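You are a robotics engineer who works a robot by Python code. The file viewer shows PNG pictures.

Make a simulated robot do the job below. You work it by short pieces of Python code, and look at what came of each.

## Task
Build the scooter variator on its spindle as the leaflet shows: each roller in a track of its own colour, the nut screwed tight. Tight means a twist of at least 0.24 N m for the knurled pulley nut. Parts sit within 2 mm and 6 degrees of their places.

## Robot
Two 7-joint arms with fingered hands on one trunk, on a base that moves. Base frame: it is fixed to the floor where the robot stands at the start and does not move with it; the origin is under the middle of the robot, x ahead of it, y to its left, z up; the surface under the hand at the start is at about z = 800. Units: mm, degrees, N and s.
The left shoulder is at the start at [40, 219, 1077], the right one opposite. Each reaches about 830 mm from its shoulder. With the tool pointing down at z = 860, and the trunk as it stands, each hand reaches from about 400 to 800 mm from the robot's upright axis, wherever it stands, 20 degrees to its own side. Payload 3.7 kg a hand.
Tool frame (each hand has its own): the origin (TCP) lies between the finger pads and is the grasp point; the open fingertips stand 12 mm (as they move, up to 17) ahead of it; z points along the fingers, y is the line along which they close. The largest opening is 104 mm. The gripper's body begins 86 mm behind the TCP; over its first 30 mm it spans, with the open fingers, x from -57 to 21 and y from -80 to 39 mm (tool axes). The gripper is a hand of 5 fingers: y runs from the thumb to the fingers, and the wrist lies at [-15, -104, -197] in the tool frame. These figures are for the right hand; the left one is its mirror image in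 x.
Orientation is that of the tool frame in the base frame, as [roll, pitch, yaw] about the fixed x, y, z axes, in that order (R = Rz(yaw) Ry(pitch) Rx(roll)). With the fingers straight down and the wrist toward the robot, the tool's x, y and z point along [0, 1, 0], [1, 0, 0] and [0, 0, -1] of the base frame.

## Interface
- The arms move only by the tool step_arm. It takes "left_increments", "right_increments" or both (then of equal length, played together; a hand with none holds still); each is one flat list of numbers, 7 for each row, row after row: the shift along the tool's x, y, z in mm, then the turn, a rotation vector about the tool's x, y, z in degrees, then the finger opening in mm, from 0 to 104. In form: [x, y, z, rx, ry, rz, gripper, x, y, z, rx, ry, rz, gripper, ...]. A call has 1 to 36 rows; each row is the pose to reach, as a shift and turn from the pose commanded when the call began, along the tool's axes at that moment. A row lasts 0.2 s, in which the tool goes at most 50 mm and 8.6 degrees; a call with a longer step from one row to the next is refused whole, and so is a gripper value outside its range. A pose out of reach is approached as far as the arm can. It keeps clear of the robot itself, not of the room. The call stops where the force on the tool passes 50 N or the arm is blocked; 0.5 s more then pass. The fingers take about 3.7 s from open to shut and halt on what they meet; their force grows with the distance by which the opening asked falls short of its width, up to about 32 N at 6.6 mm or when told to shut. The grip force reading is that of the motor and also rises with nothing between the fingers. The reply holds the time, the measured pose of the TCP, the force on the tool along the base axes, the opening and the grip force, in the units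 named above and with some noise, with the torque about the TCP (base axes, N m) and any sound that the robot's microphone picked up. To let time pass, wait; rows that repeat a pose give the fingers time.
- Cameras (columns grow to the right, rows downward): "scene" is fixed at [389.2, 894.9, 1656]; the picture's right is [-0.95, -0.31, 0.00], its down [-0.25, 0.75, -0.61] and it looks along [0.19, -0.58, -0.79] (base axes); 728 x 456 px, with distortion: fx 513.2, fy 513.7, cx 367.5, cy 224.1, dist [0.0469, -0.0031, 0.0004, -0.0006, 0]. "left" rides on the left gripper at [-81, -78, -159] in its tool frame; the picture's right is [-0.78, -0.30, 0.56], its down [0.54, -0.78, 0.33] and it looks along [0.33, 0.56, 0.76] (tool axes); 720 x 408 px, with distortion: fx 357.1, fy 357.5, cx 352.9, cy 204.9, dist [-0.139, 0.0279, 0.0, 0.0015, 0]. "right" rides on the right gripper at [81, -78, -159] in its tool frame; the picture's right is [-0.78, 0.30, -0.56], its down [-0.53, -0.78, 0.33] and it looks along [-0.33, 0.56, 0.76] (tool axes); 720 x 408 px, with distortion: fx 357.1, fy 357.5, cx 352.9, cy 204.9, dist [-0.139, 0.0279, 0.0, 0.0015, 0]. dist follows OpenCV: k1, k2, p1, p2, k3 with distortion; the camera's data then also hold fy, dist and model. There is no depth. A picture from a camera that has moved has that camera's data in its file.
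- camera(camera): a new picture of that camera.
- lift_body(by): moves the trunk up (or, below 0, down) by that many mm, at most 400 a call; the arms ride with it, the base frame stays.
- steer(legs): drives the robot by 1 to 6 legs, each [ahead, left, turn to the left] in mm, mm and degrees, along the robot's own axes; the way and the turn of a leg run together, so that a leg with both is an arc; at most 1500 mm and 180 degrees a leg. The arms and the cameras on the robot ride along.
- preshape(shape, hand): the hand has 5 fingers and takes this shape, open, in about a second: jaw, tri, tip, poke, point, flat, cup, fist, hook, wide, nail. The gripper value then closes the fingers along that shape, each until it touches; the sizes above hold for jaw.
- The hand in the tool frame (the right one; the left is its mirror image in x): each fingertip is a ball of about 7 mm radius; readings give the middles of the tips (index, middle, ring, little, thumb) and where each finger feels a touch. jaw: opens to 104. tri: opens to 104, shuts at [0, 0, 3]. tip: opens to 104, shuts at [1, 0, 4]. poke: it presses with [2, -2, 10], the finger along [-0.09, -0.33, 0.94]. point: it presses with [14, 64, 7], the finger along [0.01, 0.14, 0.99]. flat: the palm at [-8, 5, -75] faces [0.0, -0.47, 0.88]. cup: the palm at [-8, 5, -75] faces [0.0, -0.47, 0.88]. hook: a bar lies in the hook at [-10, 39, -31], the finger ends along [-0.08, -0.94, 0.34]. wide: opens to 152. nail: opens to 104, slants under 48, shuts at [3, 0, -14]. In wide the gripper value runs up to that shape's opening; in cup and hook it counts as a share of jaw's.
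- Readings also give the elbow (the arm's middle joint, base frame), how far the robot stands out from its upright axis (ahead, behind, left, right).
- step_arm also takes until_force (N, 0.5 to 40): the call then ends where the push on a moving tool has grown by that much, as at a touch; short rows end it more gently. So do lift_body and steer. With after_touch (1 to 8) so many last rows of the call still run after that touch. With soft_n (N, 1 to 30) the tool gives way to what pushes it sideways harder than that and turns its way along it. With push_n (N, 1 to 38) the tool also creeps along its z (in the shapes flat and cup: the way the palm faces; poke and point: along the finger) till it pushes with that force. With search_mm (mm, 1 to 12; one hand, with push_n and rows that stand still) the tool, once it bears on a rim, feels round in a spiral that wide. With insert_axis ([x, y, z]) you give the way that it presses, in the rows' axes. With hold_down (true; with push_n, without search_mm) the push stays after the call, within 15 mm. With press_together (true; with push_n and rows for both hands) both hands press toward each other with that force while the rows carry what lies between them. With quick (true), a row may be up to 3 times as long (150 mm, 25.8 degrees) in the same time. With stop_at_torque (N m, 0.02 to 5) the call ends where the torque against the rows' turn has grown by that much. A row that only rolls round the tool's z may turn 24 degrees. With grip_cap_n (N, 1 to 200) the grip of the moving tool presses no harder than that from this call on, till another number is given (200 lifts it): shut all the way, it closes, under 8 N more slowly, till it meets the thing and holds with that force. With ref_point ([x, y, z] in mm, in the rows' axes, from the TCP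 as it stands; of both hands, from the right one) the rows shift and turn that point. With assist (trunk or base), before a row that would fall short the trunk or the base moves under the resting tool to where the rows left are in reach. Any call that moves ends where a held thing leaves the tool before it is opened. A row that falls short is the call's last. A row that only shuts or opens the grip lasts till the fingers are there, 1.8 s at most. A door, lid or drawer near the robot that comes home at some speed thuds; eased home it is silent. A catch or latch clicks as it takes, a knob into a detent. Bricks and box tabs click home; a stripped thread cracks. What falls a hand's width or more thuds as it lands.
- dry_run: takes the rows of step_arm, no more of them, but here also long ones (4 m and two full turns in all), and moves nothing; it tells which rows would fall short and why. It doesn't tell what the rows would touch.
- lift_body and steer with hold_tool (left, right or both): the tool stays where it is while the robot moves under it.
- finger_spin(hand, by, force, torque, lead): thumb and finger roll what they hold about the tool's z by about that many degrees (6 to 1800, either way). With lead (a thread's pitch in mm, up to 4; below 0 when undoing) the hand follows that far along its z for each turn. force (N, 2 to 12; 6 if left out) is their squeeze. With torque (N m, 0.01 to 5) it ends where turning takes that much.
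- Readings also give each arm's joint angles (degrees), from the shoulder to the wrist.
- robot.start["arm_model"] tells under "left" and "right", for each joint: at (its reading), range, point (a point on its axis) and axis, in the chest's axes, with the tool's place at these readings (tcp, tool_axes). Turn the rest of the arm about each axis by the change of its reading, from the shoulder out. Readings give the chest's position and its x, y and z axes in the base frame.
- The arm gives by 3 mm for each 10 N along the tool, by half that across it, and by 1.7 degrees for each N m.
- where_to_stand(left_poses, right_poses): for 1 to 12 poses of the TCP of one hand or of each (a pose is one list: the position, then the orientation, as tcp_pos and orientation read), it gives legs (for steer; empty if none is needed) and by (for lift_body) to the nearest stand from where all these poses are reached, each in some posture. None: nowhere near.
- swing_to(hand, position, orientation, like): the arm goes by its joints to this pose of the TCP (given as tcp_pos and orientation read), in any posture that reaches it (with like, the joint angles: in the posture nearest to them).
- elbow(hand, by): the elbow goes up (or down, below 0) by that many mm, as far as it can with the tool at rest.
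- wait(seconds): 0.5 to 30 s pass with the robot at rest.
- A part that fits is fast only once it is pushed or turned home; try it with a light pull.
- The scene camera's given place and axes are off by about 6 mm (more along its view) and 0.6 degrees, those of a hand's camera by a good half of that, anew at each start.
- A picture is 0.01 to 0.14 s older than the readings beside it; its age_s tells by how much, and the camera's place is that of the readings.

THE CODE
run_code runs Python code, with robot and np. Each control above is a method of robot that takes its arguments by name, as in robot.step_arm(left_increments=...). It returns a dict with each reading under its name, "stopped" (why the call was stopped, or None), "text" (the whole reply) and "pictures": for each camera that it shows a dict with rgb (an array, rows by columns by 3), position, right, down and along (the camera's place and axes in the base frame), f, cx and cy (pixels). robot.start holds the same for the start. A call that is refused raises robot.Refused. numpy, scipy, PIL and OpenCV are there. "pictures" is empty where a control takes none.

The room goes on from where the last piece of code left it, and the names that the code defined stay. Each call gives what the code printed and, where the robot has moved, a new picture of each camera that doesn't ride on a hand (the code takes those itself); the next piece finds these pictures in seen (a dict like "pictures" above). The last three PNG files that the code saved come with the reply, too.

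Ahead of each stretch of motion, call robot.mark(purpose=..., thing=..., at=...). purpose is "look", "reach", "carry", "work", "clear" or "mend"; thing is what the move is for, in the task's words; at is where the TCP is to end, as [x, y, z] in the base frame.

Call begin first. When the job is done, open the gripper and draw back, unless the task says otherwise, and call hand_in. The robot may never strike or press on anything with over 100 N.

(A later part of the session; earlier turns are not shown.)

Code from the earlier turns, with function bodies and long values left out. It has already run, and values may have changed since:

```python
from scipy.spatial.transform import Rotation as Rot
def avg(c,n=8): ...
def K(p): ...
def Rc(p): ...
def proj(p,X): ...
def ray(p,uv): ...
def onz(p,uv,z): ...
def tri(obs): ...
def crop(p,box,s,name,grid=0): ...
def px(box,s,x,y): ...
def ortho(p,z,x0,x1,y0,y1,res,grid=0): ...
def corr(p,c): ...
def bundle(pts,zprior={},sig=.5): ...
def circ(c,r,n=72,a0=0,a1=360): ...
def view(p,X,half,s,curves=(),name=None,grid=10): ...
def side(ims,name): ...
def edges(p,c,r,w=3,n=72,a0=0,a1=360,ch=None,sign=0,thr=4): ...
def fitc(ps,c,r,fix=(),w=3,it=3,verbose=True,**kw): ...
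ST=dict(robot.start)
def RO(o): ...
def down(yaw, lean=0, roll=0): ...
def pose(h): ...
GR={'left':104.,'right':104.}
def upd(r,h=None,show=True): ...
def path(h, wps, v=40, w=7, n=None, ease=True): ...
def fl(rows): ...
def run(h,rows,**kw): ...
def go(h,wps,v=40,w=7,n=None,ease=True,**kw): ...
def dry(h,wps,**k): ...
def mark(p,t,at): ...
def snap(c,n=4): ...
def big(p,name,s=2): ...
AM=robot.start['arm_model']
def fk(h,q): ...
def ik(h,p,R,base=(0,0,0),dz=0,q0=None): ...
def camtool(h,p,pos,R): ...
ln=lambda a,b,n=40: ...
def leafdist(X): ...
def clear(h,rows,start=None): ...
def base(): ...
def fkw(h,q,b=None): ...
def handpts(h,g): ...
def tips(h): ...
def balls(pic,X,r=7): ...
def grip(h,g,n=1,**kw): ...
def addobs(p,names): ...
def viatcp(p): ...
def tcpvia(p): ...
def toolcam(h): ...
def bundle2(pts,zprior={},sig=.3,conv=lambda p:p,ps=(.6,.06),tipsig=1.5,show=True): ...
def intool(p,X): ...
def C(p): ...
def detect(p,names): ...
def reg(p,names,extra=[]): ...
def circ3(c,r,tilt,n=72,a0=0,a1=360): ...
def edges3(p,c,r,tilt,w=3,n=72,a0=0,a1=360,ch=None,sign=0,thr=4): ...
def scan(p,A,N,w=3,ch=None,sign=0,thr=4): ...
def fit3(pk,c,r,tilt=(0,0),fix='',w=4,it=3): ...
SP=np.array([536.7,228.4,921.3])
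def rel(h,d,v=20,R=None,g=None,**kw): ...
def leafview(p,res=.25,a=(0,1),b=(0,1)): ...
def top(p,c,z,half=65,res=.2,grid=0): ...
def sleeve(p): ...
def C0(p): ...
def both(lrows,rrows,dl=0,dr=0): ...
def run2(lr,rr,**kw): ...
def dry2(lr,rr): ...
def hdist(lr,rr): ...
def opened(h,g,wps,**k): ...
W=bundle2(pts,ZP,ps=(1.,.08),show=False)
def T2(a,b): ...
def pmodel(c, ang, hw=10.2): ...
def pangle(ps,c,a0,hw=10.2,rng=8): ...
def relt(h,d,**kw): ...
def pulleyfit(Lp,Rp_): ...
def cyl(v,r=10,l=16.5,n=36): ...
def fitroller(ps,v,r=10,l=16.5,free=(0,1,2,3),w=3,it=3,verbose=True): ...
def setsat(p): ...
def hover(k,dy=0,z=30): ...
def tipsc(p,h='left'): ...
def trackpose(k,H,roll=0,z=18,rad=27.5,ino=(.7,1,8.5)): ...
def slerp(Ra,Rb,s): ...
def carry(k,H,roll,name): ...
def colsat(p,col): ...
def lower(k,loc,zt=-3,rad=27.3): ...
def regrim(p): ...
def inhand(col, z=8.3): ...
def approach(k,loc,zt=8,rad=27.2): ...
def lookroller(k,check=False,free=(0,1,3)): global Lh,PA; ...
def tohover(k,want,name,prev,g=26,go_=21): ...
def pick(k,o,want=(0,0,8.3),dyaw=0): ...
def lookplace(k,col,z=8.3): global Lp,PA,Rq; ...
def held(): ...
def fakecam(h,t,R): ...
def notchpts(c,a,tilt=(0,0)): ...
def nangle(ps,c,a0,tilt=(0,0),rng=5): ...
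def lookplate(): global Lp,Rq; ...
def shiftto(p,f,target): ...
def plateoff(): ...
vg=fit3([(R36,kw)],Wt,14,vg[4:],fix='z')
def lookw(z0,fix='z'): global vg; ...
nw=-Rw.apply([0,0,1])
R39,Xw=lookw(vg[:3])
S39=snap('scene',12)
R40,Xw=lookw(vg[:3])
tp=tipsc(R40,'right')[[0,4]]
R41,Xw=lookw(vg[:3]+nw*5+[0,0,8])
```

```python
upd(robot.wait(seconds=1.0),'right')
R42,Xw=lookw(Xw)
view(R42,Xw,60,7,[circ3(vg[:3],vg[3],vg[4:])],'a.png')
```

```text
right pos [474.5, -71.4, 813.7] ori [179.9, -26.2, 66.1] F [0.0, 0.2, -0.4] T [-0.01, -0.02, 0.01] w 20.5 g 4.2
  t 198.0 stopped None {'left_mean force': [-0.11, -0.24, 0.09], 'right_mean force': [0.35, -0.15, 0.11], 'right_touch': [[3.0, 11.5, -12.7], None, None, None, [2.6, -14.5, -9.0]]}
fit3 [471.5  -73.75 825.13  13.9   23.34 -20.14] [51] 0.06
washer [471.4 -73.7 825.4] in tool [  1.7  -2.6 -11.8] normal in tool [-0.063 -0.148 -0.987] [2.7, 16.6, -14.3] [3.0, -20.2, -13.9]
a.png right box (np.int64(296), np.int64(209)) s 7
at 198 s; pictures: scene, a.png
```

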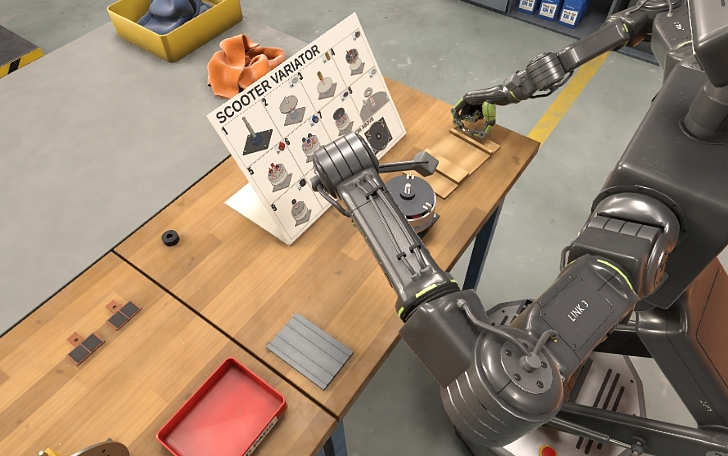

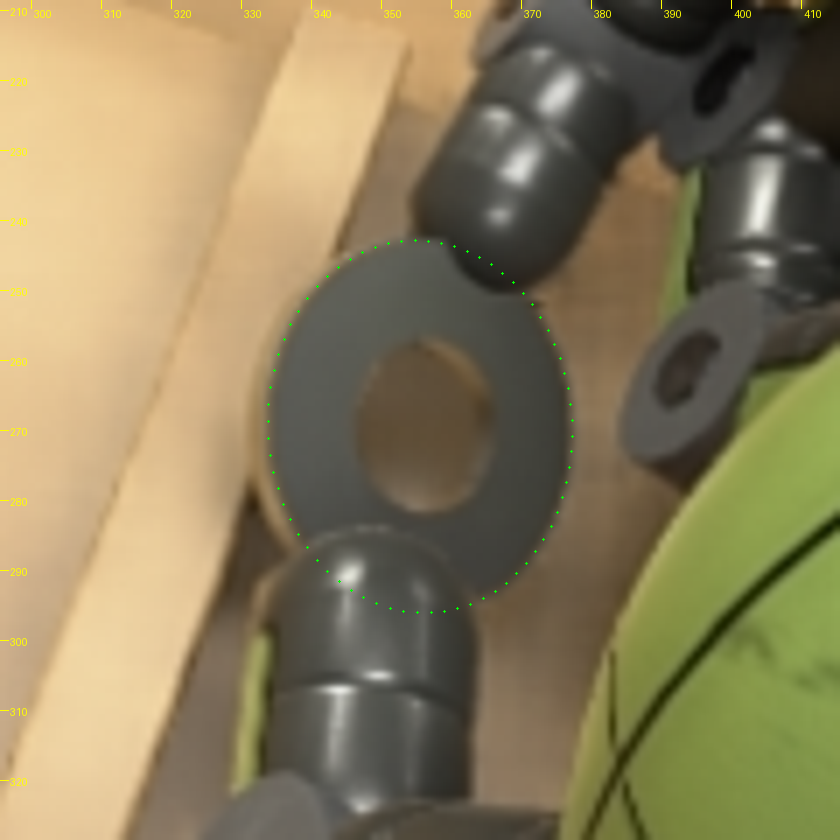

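```python
def level(nt,yaw):
    nt=np.array(nt,float)/np.linalg.norm(nt); ax=np.cross(nt,[0,0,-1]); return down(yaw)*Rot.from_rotvec(ax/np.linalg.norm(ax)*np.arccos(-nt[2]))
Rs=level([-.063,-.148,-.987],92); wt=np.array([1.7,-2.6,-11.8]); tgt=SP-Rs.apply(wt)+[0,0,15]
p0,R0=pose('right')
wps=[(p0+[0,0,30],slerp(R0,Rs,.1),0),([497,60,925],slerp(R0,Rs,.75),0),(tgt+[-3,-25,14],Rs,0),(tgt,Rs,0)]
rows=path('right',wps,v=22); t=robot.dry_run(right_increments=fl(rows))['text']; print(len(rows),clear('right',rows).min(),t)
if t.startswith('every'):
    mark('carry','washer',tgt-[0,0,25])
    run('right',rows)
    vg[4:]=0
    R43,Xw=lookw(SP+[0,0,15]); L43=snap('left',6)
    side([view(R43,SP,70,6,[circ(SP,5),circ3(vg[:3],vg[3],vg[4:])]),view(L43,SP,52,8,[circ(SP,5),circ(Xw,14)])],'a.png')
```

```text
18 122.0 every row is in reach
right fingertips at the last pose, as now bent (base frame): [[558.0, 232.0, 934.0], [544.0, 222.0, 978.0], [543.0, 207.0, 986.0], [544.0, 195.0, 993.0], [522.0, 231.0, 939.0]]
right pos [538.6, 225.8, 922.7] ori [-171.7, 4.0, 91.7] F [0.1, 0.6, 0.3] T [0.0, 0.02, -0.01] w 20.5 g 3.6
  t 202.6 stopped None {'right_touch': [[2.8, 11.2, -12.9], None, None, None, [3.1, -14.7, -9.8]], "right joints allow a turn about the tool's z of": [50.0, -50.0]}
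fit3 [565.59 222.22 936.3   32.45  51.59 -40.52] [5] 0.02
washer [ 516.1  278.9 1025.3] in tool [  45.9  -36.1 -100. ] normal in tool [-0.726 -0.631 -0.275] [2.7, 16.6, -14.3] [3.0, -20.2, -13.9]
None right box (np.int64(271), np.int64(203)) s 6
None left box (np.int64(423), np.int64(42)) s 8
at 203 s; pictures: scene, a.png
```

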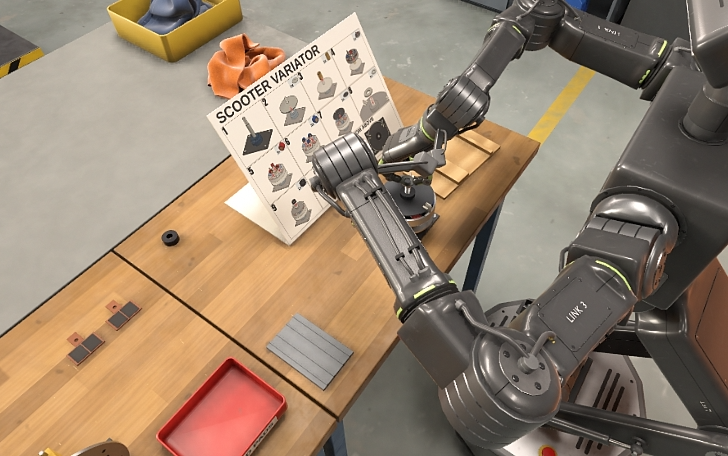

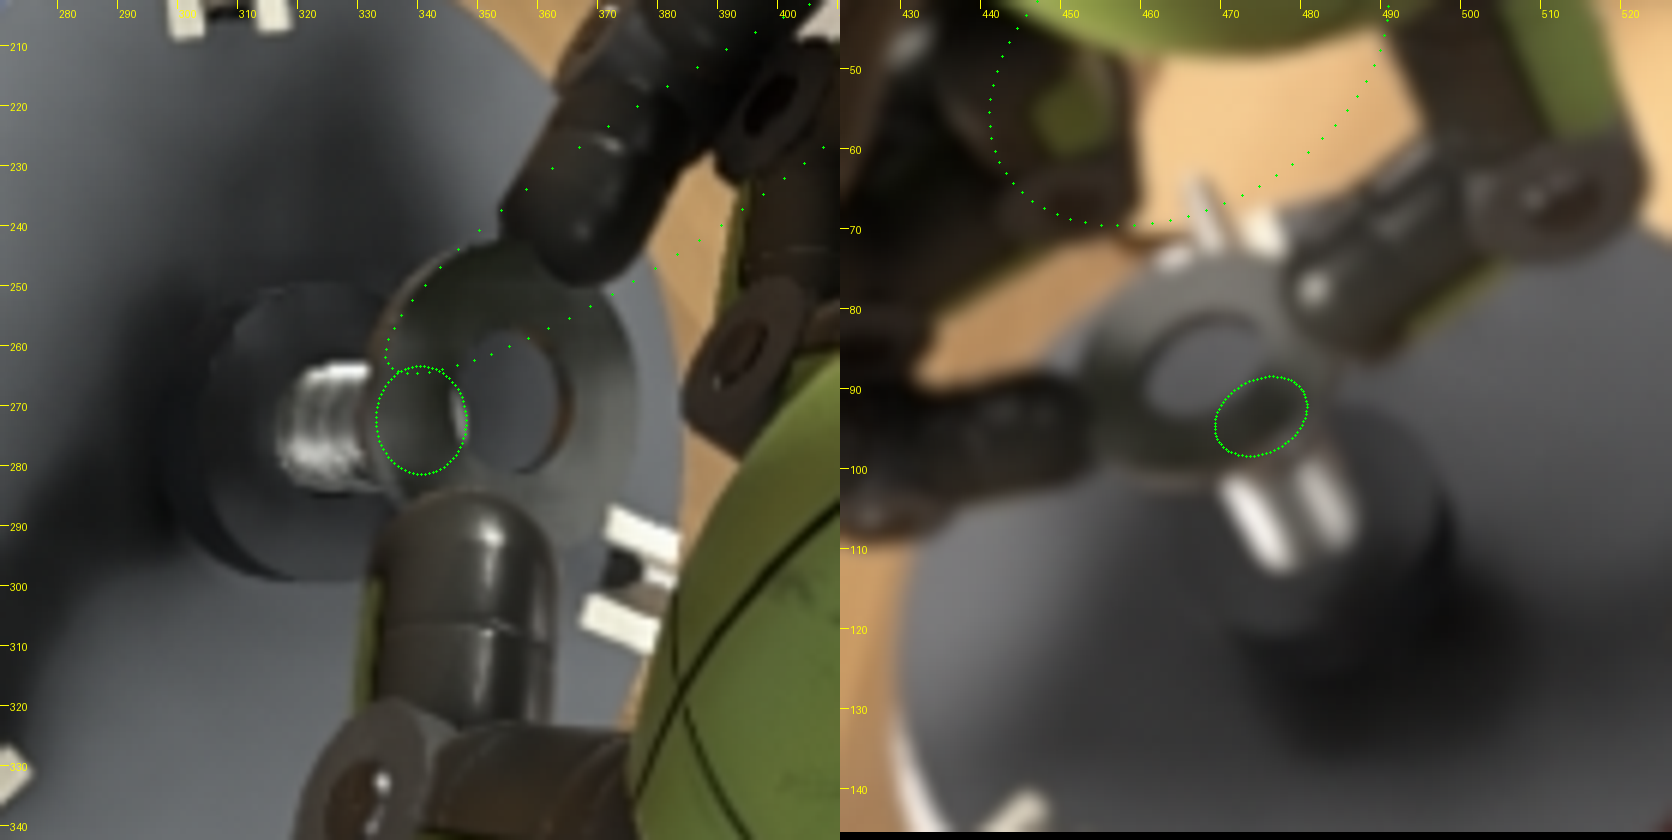

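```python
def wnow(p): t,R=tcpvia(p); return t+R.apply(wt)
reg(L43,['b1','b2','b3','b4'])
Xw=wnow(R43); print(Xw)
vr=fit3([(R43,dict(thr=2))],Xw,6.5,(0,0),fix='zab',w=2)
vl=fit3([(L43,dict(thr=2))],Xw,6.5,(0,0),fix='zrab',w=2)
vhr=fit3([(R43,dict(thr=1.5,a0=10,a1=170))],[536.9,228.3,903],14,(0,0),fix='zrab',w=2)
cv=[circ(SP,5,36),circ(SP-[0,0,18],6,36),circ(SP-[0,0,18],14,48),circ(Xw,13.9,48),circ(Xw,6.5,36)]
def br(p,g=.6):
    q=dict(p); q['rgb']=(255*(p['rgb']/255.)**g).astype(np.uint8); return q
side([view(br(R43),SP,48,10,cv),view(br(L43),SP,34,14,cv)],'a.png')
```

```text
reg left ['b1', 'b2', 'b3'] [ 0.51 -1.23  0.34  0.04  0.01  0.02] res [-0.3 -0.2  0.1 -0.6  0.2  0.9]
[537.81995933 229.0463537  936.47806598]
fit3 [537.37 229.1  936.48   6.29   0.     0.  ] [72] 0.2
fit3 [537.92 230.02 936.48   6.5    0.     0.  ] [69] 0.09
fit3 [536.82 228.56 903.    14.     0.     0.  ] [67] 0.3
None right box (np.int64(293), np.int64(225)) s 10
None left box (np.int64(441), np.int64(61)) s 14
at 203 s; pictures: a.png
```

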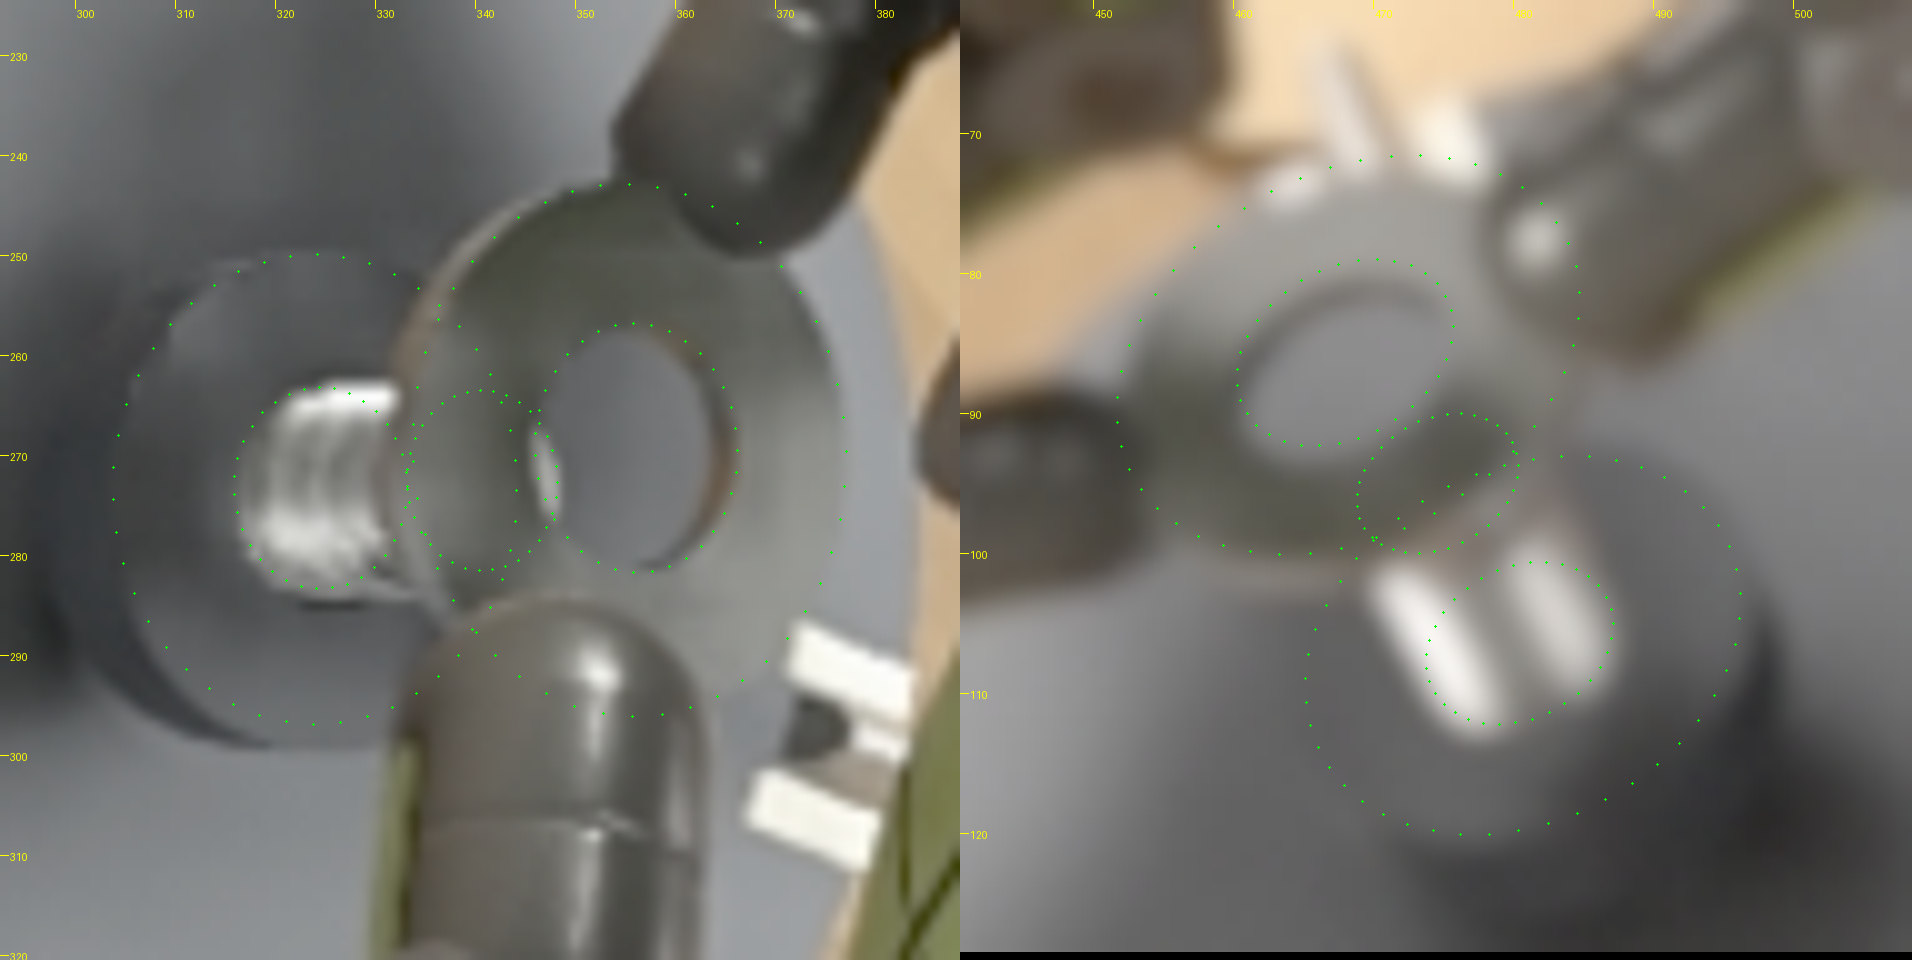

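```python
rel('right',[-0.9,-0.7,-10.3],n=4)
def lookws():
    global R44,L44,Xw
    R44=snap('right',6); L44=snap('left',6); reg(L44,['b1','b2','b3','b4'])
    Xw=wnow(R44); print('washer',Xw.round(2))
    fit3([(R44,dict(thr=2,a0=-40,a1=220))],Xw,6.5,(0,0),fix='zrab',w=2)
    cv=[circ(SP,5,36),circ(SP-[0,0,18],6,36),circ(SP-[0,0,18],14,48),circ(Xw,13.9,48),circ(Xw,6.5,36)]
    side([view(br(R44),SP,40,12,cv),view(br(L44),SP,30,16,cv)],'a.png')
lookws()
```

```text
right pos [538.6, 227.3, 911.9] ori [-171.7, 4.0, 91.7] F [0.2, 0.0, -0.6] T [0.01, 0.02, 0.02] w 20.6 g 4.2
  t 203.7 stopped None {'right_touch': [[1.2, 12.7, -12.9], None, None, None, [3.7, -15.7, -8.5]], "right joints allow a turn about the tool's z of": [50.0, -50.0]}
reg left ['b1', 'b2', 'b3'] [ 0.59 -1.27  0.64  0.03  0.    0.01] res [-0.2 -0.2  0.2 -0.6  0.   1. ]
washer [537.79 228.51 924.26]
fit3 [538.19 228.37 924.26   6.5    0.     0.  ] [69] 0.16
None right box (np.int64(312), np.int64(231)) s 12
None left box (np.int64(445), np.int64(65)) s 16
at 204 s; pictures: scene, a.png
```

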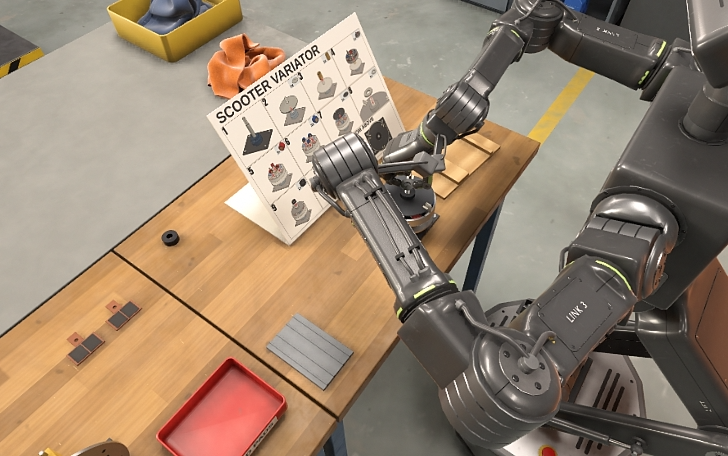

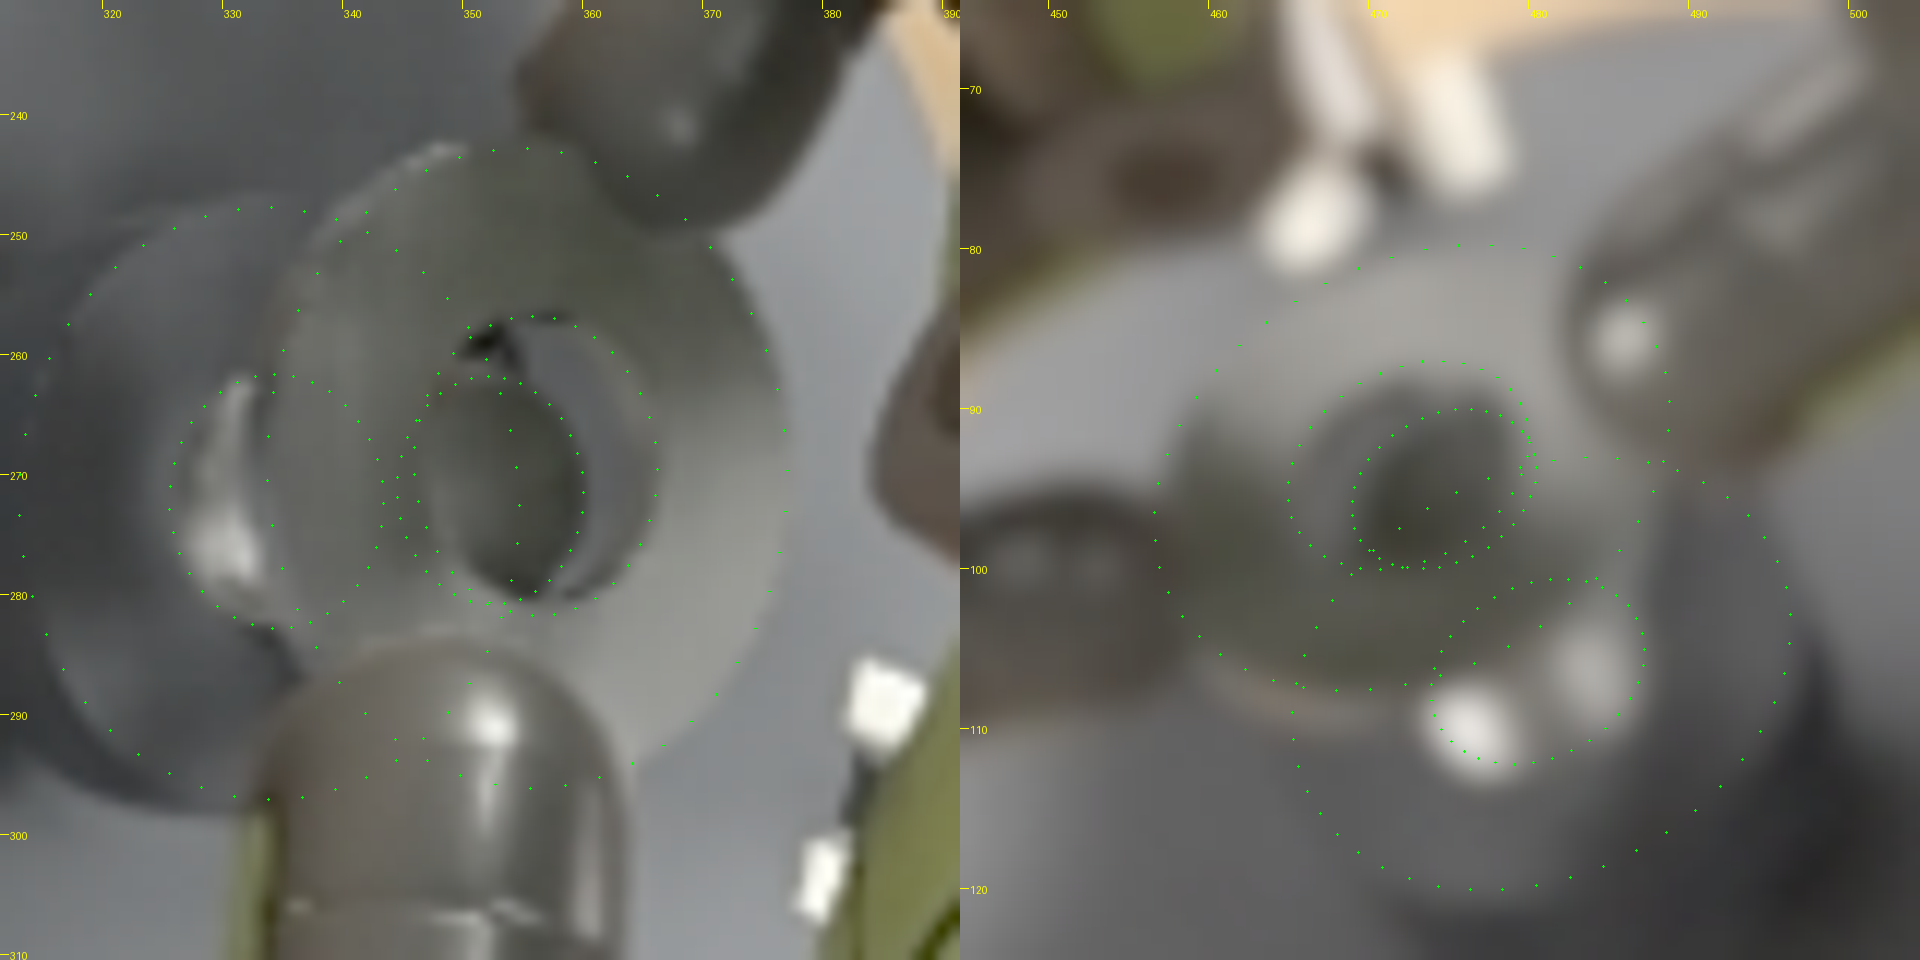

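```python
p0,R0=pose('right')
d=np.array([[-.8,-.1,0],[-.9,-.1,-1],[-.9,-.1,-3],[-.9,-.1,-6],[-.9,-.1,-9.5],[-.9,-.1,-12.5],[-.9,-.1,-14.5]])
run('right',np.c_[R0.inv().apply(d),np.zeros((len(d),4))],until_force=2.5)
lookws()
```

```text
right pos [539.1, 226.6, 899.5] ori [-171.7, 4.0, 91.9] F [-2.6, 1.6, -0.9] T [-0.04, -0.04, 0.02] w 20.6 g 3.4
  t 205.8 stopped stopped in row 7 (right hand): the force on the tool changed by as much as was asked; the commanded pose now lies on the row's line, as far along as the tool got {'right_touch': [[2.3, 11.9, -12.4], None, None, None, [4.0, -15.6, -9.4]], "right joints allow a turn about the tool's z of": [50.0, -50.0], 'stopped in row 7 (right hand)': "the force on the tool changed by as much as was asked; the commanded pose now lies on the row's line, as far along as the tool got"}
reg left ['b1', 'b2'] [ 0.15 -1.38 -0.17  0.04  0.01 -0.03] res [-0.   0.1  0.1 -0.2]
washer [536.39 227.77 911.16]
fit3 [536.92 227.15 911.16   6.5    0.     0.  ] [59] 0.17
None right box (np.int64(327), np.int64(227)) s 12
None left box (np.int64(445), np.int64(66)) s 16
at 206 s; pictures: scene, a.png
```

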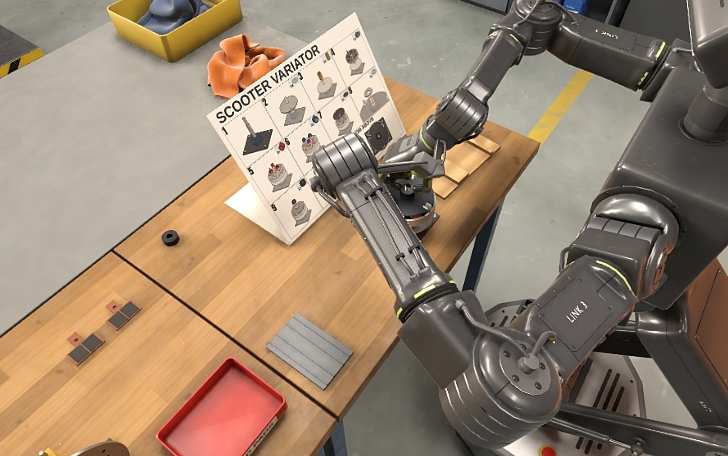

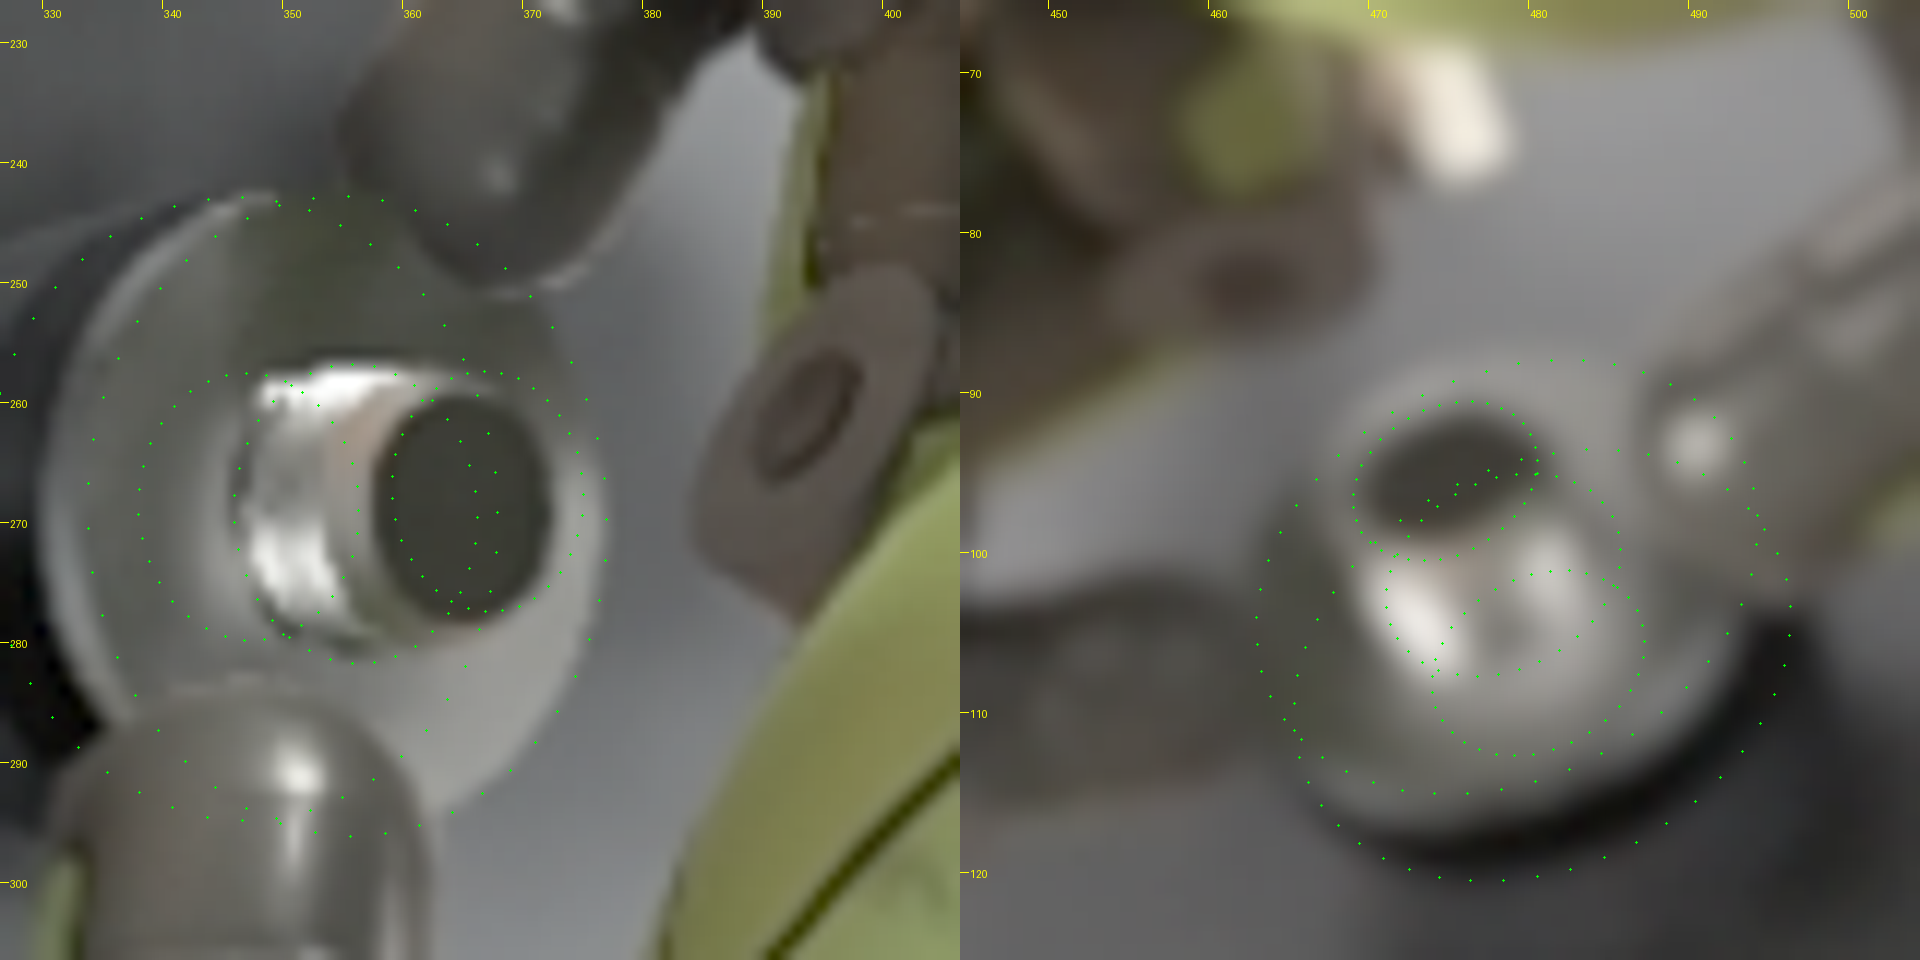

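```python
print(base(),ST['left_joint angles'],ST['right_joint angles'],ST['chest position'],ST['stands out']); print(np.array(AM['left']['range']).T); print(np.array(AM['right']['range']).T)
NUT=np.array([981,418,816.5]); ql=np.array(ST['left_joint angles']); qr=np.array(ST['right_joint angles'])
dz=ST['chest position'][2]-1076
for B in [(140,240,-36),(150,275,-33),(158,300,-30),(160,305,-35),(170,340,-30),(180,380,-30),(180,380,-38)]:
    print(B,'edge',round(318-(.957*B[0]-.291*B[1])))
    for y in (55,65): print('  nut',y,ik('left',NUT,down(y),B,dz,ql))
    for y in (0,25,50): print('  sp',y,ik('left',SP,down(y),B,dz,ql))
ori=lambda R:[float(x) for x in R.as_euler('xyz',degrees=True)]
print(robot.where_to_stand(left_poses=[[981.,418.,815.]+ori(down(60)),[536.7,228.4,920.]+ori(down(35))])['text'])
```

```text
((104.0, 208.8, -16.4), -0.20000000000004547) [-18.5, 108.6, 33.2, 108.2, 125.4, -62.8, -24.1] [97.2, -3.7, -90.7, 92.4, -111.8, 86.2, -101.8] [104.0, 208.8, 1075.8] [476.0, 392.0, 592.0, 274.0]
[[ -66.  -23. -147.    2. -164. -115. -172.]
 [ 170.  147.  147.  144.  164.  115.  172.]]
[[ -66.  -23. -147.    2. -164. -115. -172.]
 [ 170.  147.  147.  144.  164.  115.  172.]]
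(140, 240, -36) edge 254
  nut 55 (array([-66., 124.,  17.,  49., 164., -27., -44.]), 31.3, array([ 592.,  501., 1134.]))
  nut 65 (array([-66., 127.,  12.,  49., 164., -24., -32.]), 22.4, array([ 596.,  489., 1138.]))
  sp 0 (array([-12., 102.,  17., 137., 105., -47.,  -6.]), 0.0, array([ 508.,  622., 1145.]))
  sp 25 (array([-10., 106.,  15., 144.,  83., -49.,  36.]), 4.4, array([ 505.,  617., 1166.]))
  sp 50 (array([-24., 116.,  32., 144.,  78., -60.,  71.]), 21.7, array([ 526.,  575., 1204.]))
(150, 275, -33) edge 254
  nut 55 (array([-66., 131.,  16.,  53., 164., -23., -38.]), 32.7, array([ 598.,  522., 1147.]))
  nut 65 (array([-66., 134.,  11.,  53., 164., -20., -26.]), 24.3, array([ 601.,  508., 1151.]))
  sp 0 (array([-32., 118.,  32., 134., 106., -35.,  -0.]), 0.0, array([ 532.,  613., 1204.]))
  sp 25 (array([-30., 121.,  33., 143.,  76., -41.,  52.]), 0.0, array([ 530.,  605., 1218.]))
  sp 50 (array([-38., 128.,  46., 144.,  70., -60.,  86.]), 8.8, array([ 548.,  563., 1230.]))
(158, 300, -30) edge 254
  nut 55 (array([-66., 138.,  14.,  56., 164., -20., -33.]), 37.0, array([ 600.,  535., 1157.]))
  nut 65 (array([-66., 141.,  10.,  56., 164., -17., -21.]), 28.9, array([ 602.,  520., 1161.]))
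  sp 0 (array([-41., 127.,  42., 131., 105., -31.,   5.]), 0.0, array([ 547.,  608., 1221.]))
  sp 25 (array([-40., 130.,  44., 139.,  74., -40.,  59.]), 0.0, array([ 546.,  597., 1232.]))
  sp 50 (array([-45., 136.,  53., 142.,  67., -60.,  94.]), 0.0, array([ 558.,  558., 1240.]))
(160, 305, -35) edge 254
  nut 55 (array([-66., 131.,  16.,  54., 164., -24., -37.]), 21.2, array([ 617.,  538., 1146.]))
  nut 65 (array([-66., 134.,  10.,  54., 164., -21., -24.]), 12.8, array([ 619.,  521., 1151.]))
  sp 0 (array([-35., 122.,  36., 135., 101., -33.,  10.]), 0.0, array([ 560.,  610., 1215.]))
  sp 25 (array([-35., 125.,  39., 143.,  72., -43.,  62.]), 0.0, array([ 561.,  597., 1227.]))
  sp 50 (array([-42., 133.,  50., 144.,  69., -63.,  94.]), 5.9, array([ 575.,  550., 1238.]))
(170, 340, -30) edge 254
  nut 55 (array([-66., 142.,  14.,  58., 164., -18., -29.]), 31.6, array([ 615.,  554., 1163.]))
  nut 65 (array([-66., 146.,   8.,  58., 164., -16., -16.]), 23.9, array([ 616.,  536., 1167.]))
  sp 0 (array([-47., 135.,  49., 129.,  99., -31.,  16.]), 0.0, array([ 575.,  605., 1227.]))
  sp 25 (array([-47., 137.,  53., 136.,  71., -43.,  67.]), 0.0, array([ 576.,  590., 1235.]))
  sp 50 (array([-51., 144.,  60., 138.,  68., -64.,  98.]), 0.0, array([ 583.,  548., 1238.]))
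(180, 380, -30) edge 256
  nut 55 (array([-66., 147.,  13.,  60., 164., -16., -24.]), 29.2, array([ 626.,  569., 1169.]))
  nut 65 (array([-66., 147.,  12.,  61., 154., -14.,  -6.]), 23.9, array([ 626.,  568., 1169.]))
  sp 0 (array([-53., 141.,  56., 125.,  94., -32.,  24.]), 0.0, array([ 598.,  602., 1226.]))
  sp 25 (array([-53., 145.,  60., 131.,  71., -47.,  71.]), 0.0, array([ 598.,  585., 1231.]))
  sp 50 (array([-66., 147.,  76., 133.,  66., -75.,  95.]), 4.5, array([ 621.,  556., 1185.]))
(180, 380, -38) edge 256
  nut 55 (array([-66., 135.,  14.,  56., 164., -23., -30.]), 5.3, array([ 650.,  570., 1152.]))
  nut 65 (array([-66., 136.,  15.,  57., 147., -21.,  -5.]), 0.0, array([ 650.,  564., 1154.]))
  sp 0 (array([-45., 133.,  47., 132.,  89., -32.,  31.]), 0.0, array([ 614.,  597., 1230.]))
  sp 25 (array([-46., 137.,  52., 138.,  69., -48.,  76.]), 0.0, array([ 615.,  575., 1236.]))
  sp 50 (array([-51., 145.,  60., 138.,  69., -69., 105.]), 0.0, array([ 617.,  528., 1239.]))
legs: [[150.0, 225.0, 0.0]]
by: 0.0
at 206 s; pictures: scene
```

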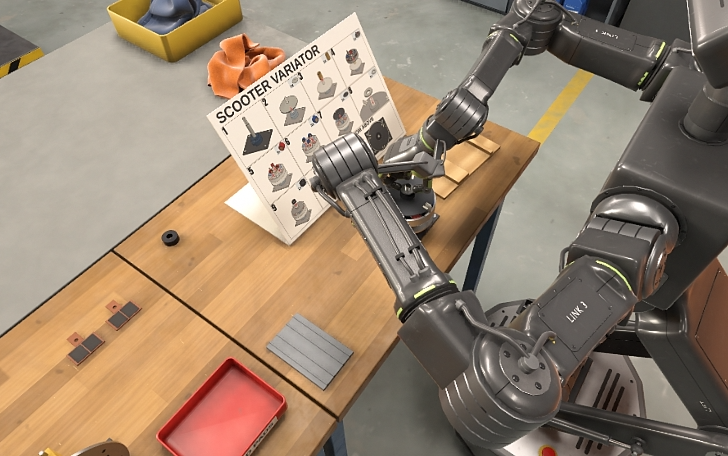

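```python
def rebase(p,R,Bf,Bt):
    # pose held relative to base Bf, expressed when the base is at Bt
    Z=Rot.from_euler('z',Bt[2]-Bf[2],degrees=True); return Z.apply(np.array(p,float)-[Bf[0],Bf[1],0])+[Bt[0],Bt[1],0],Z*R
B0=base()[0]
def drys(h,poses,B,g=46):
    p,R=pose(h); rows=[]
    for a,b in poses:
        a,b=rebase(a,b,B,B0); rows.append(np.r_[R.inv().apply(a-p),(R.inv()*b).as_rotvec(degrees=True),g])
    return robot.dry_run(**{h+'_increments':fl(rows)})['text'].split('\n'+h+' fingertips')[0]
rng=np.random.default_rng(0); rg=np.array(AM['left']['range'])
for B in [(150,275,-33),(160,305,-35),(170,340,-30),(180,380,-30)]:
    print(B,'left rides to',rebase(*pose('left'),B0,B)[0].round())
    sols=[ik('left',NUT,down(60),B,0,rng.uniform(rg[:,0],rg[:,1])) for i in range(8)]
    print('  ',{tuple(int(x) for x in s[0]):s[1] for s in sols if s[1]<3})
    print('  ',drys('left',[([720,440,960],down(35)),([900,460,900],down(55)),(NUT+[0,0,50],down(60)),(NUT,down(60)),(NUT+[0,0,50],down(60)),([760,450,930],down(45)),(SP+[0,0,40],down(20)),(SP,down(20))],B))
```

```text
(150, 275, -33) left rides to [ 665.  310. 1022.]
   {(87, 50, -108, 27, -55, 46, 150): 0.0, (87, 25, 106, 27, -70, -59, -60): 0.0, (82, 24, 90, 27, -53, -63, -57): 0.0, (67, 44, -23, 27, -125, 62, 150): 0.0}
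   left hand would fall short: row 7 (row 7: the arm would meet the other arm; short by 3.0 mm and 0.0 degrees; another posture of the arm reaches the last pose; with assist the robot looks for a place from which the rows are in reach)
(160, 305, -35) left rides to [ 676.  322. 1021.]
   {(59, 46, -20, 41, 53, -65, -20): 0.0, (65, 52, -45, 41, 72, -58, -16): 0.0, (90, 56, -108, 41, -66, 42, 163): 0.0, (62, 50, -34, 41, -116, 61, 163): 0.0}
   left hand would fall short: row 7 (row 7: the arm would meet the other arm; short by 18.0 mm and 1.0 degrees; another posture of the arm reaches the last pose; with assist the robot looks for a place from which the rows are in reach)
(170, 340, -30) left rides to [ 682.  402. 1022.]
   {(80, 9, 83, 38, 132, 64, 126): 0.1, (69, 42, -48, 38, 67, -58, -13): 0.0, (86, 45, -100, 38, -74, 44, 169): 0.0, (66, 39, -34, 38, -124, 62, 165): 0.0, (67, 40, -41, 38, 61, -60, -14): 0.0, (93, 12, 119, 38, 98, 52, 119): 0.0}
   left hand would fall short: row 3, 4, 5, 7, 8 (row 3: joint 1, 5 at its end (1 is at the shoulder); short by 13.0 mm and 1.0 degrees; the last pose is in reach with the trunk moved by 100.0 mm; with assist the robot looks for a place from which the rows are in reach)
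(180, 380, -30) left rides to [ 692.  442. 1022.]
   {(92, 5, 115, 43, 102, 52, 120): 0.0, (63, 34, -25, 43, -135, 65, 169): 0.0, (65, 37, -36, 43, -127, 62, 172): 0.0, (86, 44, -97, 43, 97, -44, -2): 0.0, (92, 5, 115, 43, -78, -52, -60): 0.0}
   left hand would fall short: row 3, 4, 5, 7, 8 (row 3: joint 1, 2, 5 at its end (1 is at the shoulder); short by 10.0 mm and 0.0 degrees; the last pose is in reach with the trunk moved by 150.0 mm; with assist the robot looks for a place from which the rows are in reach)
at 206 s; pictures: scene
```

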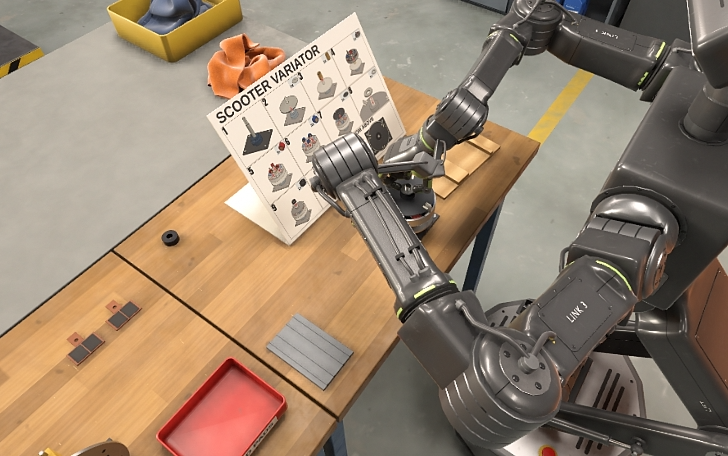

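```python
B1=(160,305,-35)
for pw,yw in [([470,70,1000],98),([480,90,990],100),([490,100,980],95),([475,95,975],105)]:
    q=fakecam('right',pw,down(yw)); pre=rebase(pw,down(yw),B1,B0)
    d=SP-q['position']
    p0,R0=pose('right'); GR['right']=38
    rows=path('right',[(p0+[0,0,40],R0,38),(pre[0],pre[1],38)],v=30); GR['right']=0
    print(pw,yw,proj(q,[SP,SP+[0,0,40],W['b1'],W['b2'],W['b3']]).round().tolist(),round(np.linalg.norm(d)),(d/np.linalg.norm(d)).round(2),pre[0].round(),clear('right',rows).min(),robot.dry_run(right_increments=fl(rows))['text'][:200].split('\n')[0])
```

```text
[470, 70, 1000] 98 [[172.0, 89.0], [182.0, 54.0], [162.0, 104.0], [90.0, 131.0], [146.0, 216.0]] 297 [ 0.52  0.3  -0.8 ] [ 473.   85. 1000.] 145.0 every row is in reach
[480, 90, 990] 100 [[193.0, 105.0], [206.0, 71.0], [179.0, 116.0], [105.0, 143.0], [160.0, 232.0]] 281 [ 0.53  0.26 -0.81] [476. 107. 990.] 145.0 every row is in reach
[490, 100, 980] 95 [[181.0, 120.0], [194.0, 84.0], [164.0, 126.0], [89.0, 162.0], [156.0, 252.0]] 260 [ 0.51  0.21 -0.84] [482. 120. 980.] 145.0 every row is in reach
[475, 95, 975] 105 [[224.0, 93.0], [242.0, 56.0], [206.0, 109.0], [131.0, 128.0], [178.0, 221.0]] 275 [ 0.57  0.27 -0.77] [470. 110. 975.] 145.0 every row is in reach
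at 206 s; pictures: scene
```

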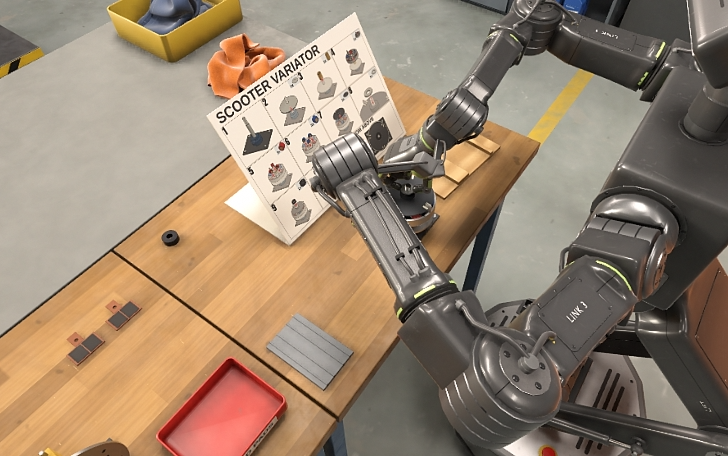

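```python
pre=rebase([470,75,990],down(100),B1,B0)
mark('clear','washer',pre[0])
grip('right',36)
p0,R0=pose('right')
go('right',[(p0+[0,0,40],R0,36),(pre[0],pre[1],36)],v=32)
L45=snap('left',6); R45=snap('right',6); S45=snap('scene',8)
reg(L45,['b1','b2','b3','b4']); reg(R45,['b1','b2','b3','b4'])
cv=[circ(SP,5,24),circ([*SP[:2],906],14,36)]
side([view(br(R45),SP-[0,0,12],32,10,cv),view(br(L45),SP-[0,0,12],32,10,cv),view(br(S45),SP-[0,0,12],16,20,cv)],'a.png')
print(drys('left',[([720,440,960],down(35)),([900,460,900],down(55)),(NUT+[0,0,50],down(60)),(NUT,down(60)),(NUT+[0,0,50],down(60)),([760,450,930],down(45)),(SP+[0,0,40],down(20)),(SP,down(20)),(SP,down(-20))],B1))
```

```text
right pos [539.4, 225.3, 900.5] ori [-171.7, 3.9, 91.7] F [-0.4, 0.2, 1.0] T [-0.01, -0.01, 0.0] w 36.4 g 0.0
  t 207.1 stopped None {'left_mean force': [0.17, 0.2, 0.01], 'right_mean force': [-0.69, 0.38, -0.29], "right joints allow a turn about the tool's z of": [50.0, -50.0]}
right pos [472.6, 92.5, 989.7] ori [-179.8, -0.1, 118.8] F [1.0, 0.5, -0.7] T [0.01, -0.01, 0.0] w 36.4 g 0.0
  t 209.2 stopped None {"right joints allow a turn about the tool's z of": [350.0, -20.0]}
reg left ['b1', 'b2', 'b3', 'b4'] [ 0.36 -1.35  0.09  0.03 -0.02 -0.03] res [ 0.1 -0.1  0.3 -0.7  0.2  1.6 -2.2 -0.1]
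reg right ['b2', 'b3', 'b4'] [-0.14 -0.02  0.27 -0.   -0.    0.01] res [ 0.1  0.  -0.   0.  -0.1 -0.1]
None right box (np.int64(228), np.int64(79)) s 10
None left box (np.int64(447), np.int64(71)) s 10
None scene box (np.int64(391), np.int64(173)) s 20
every row is in reach
at 209 s; pictures: scene, a.png
```

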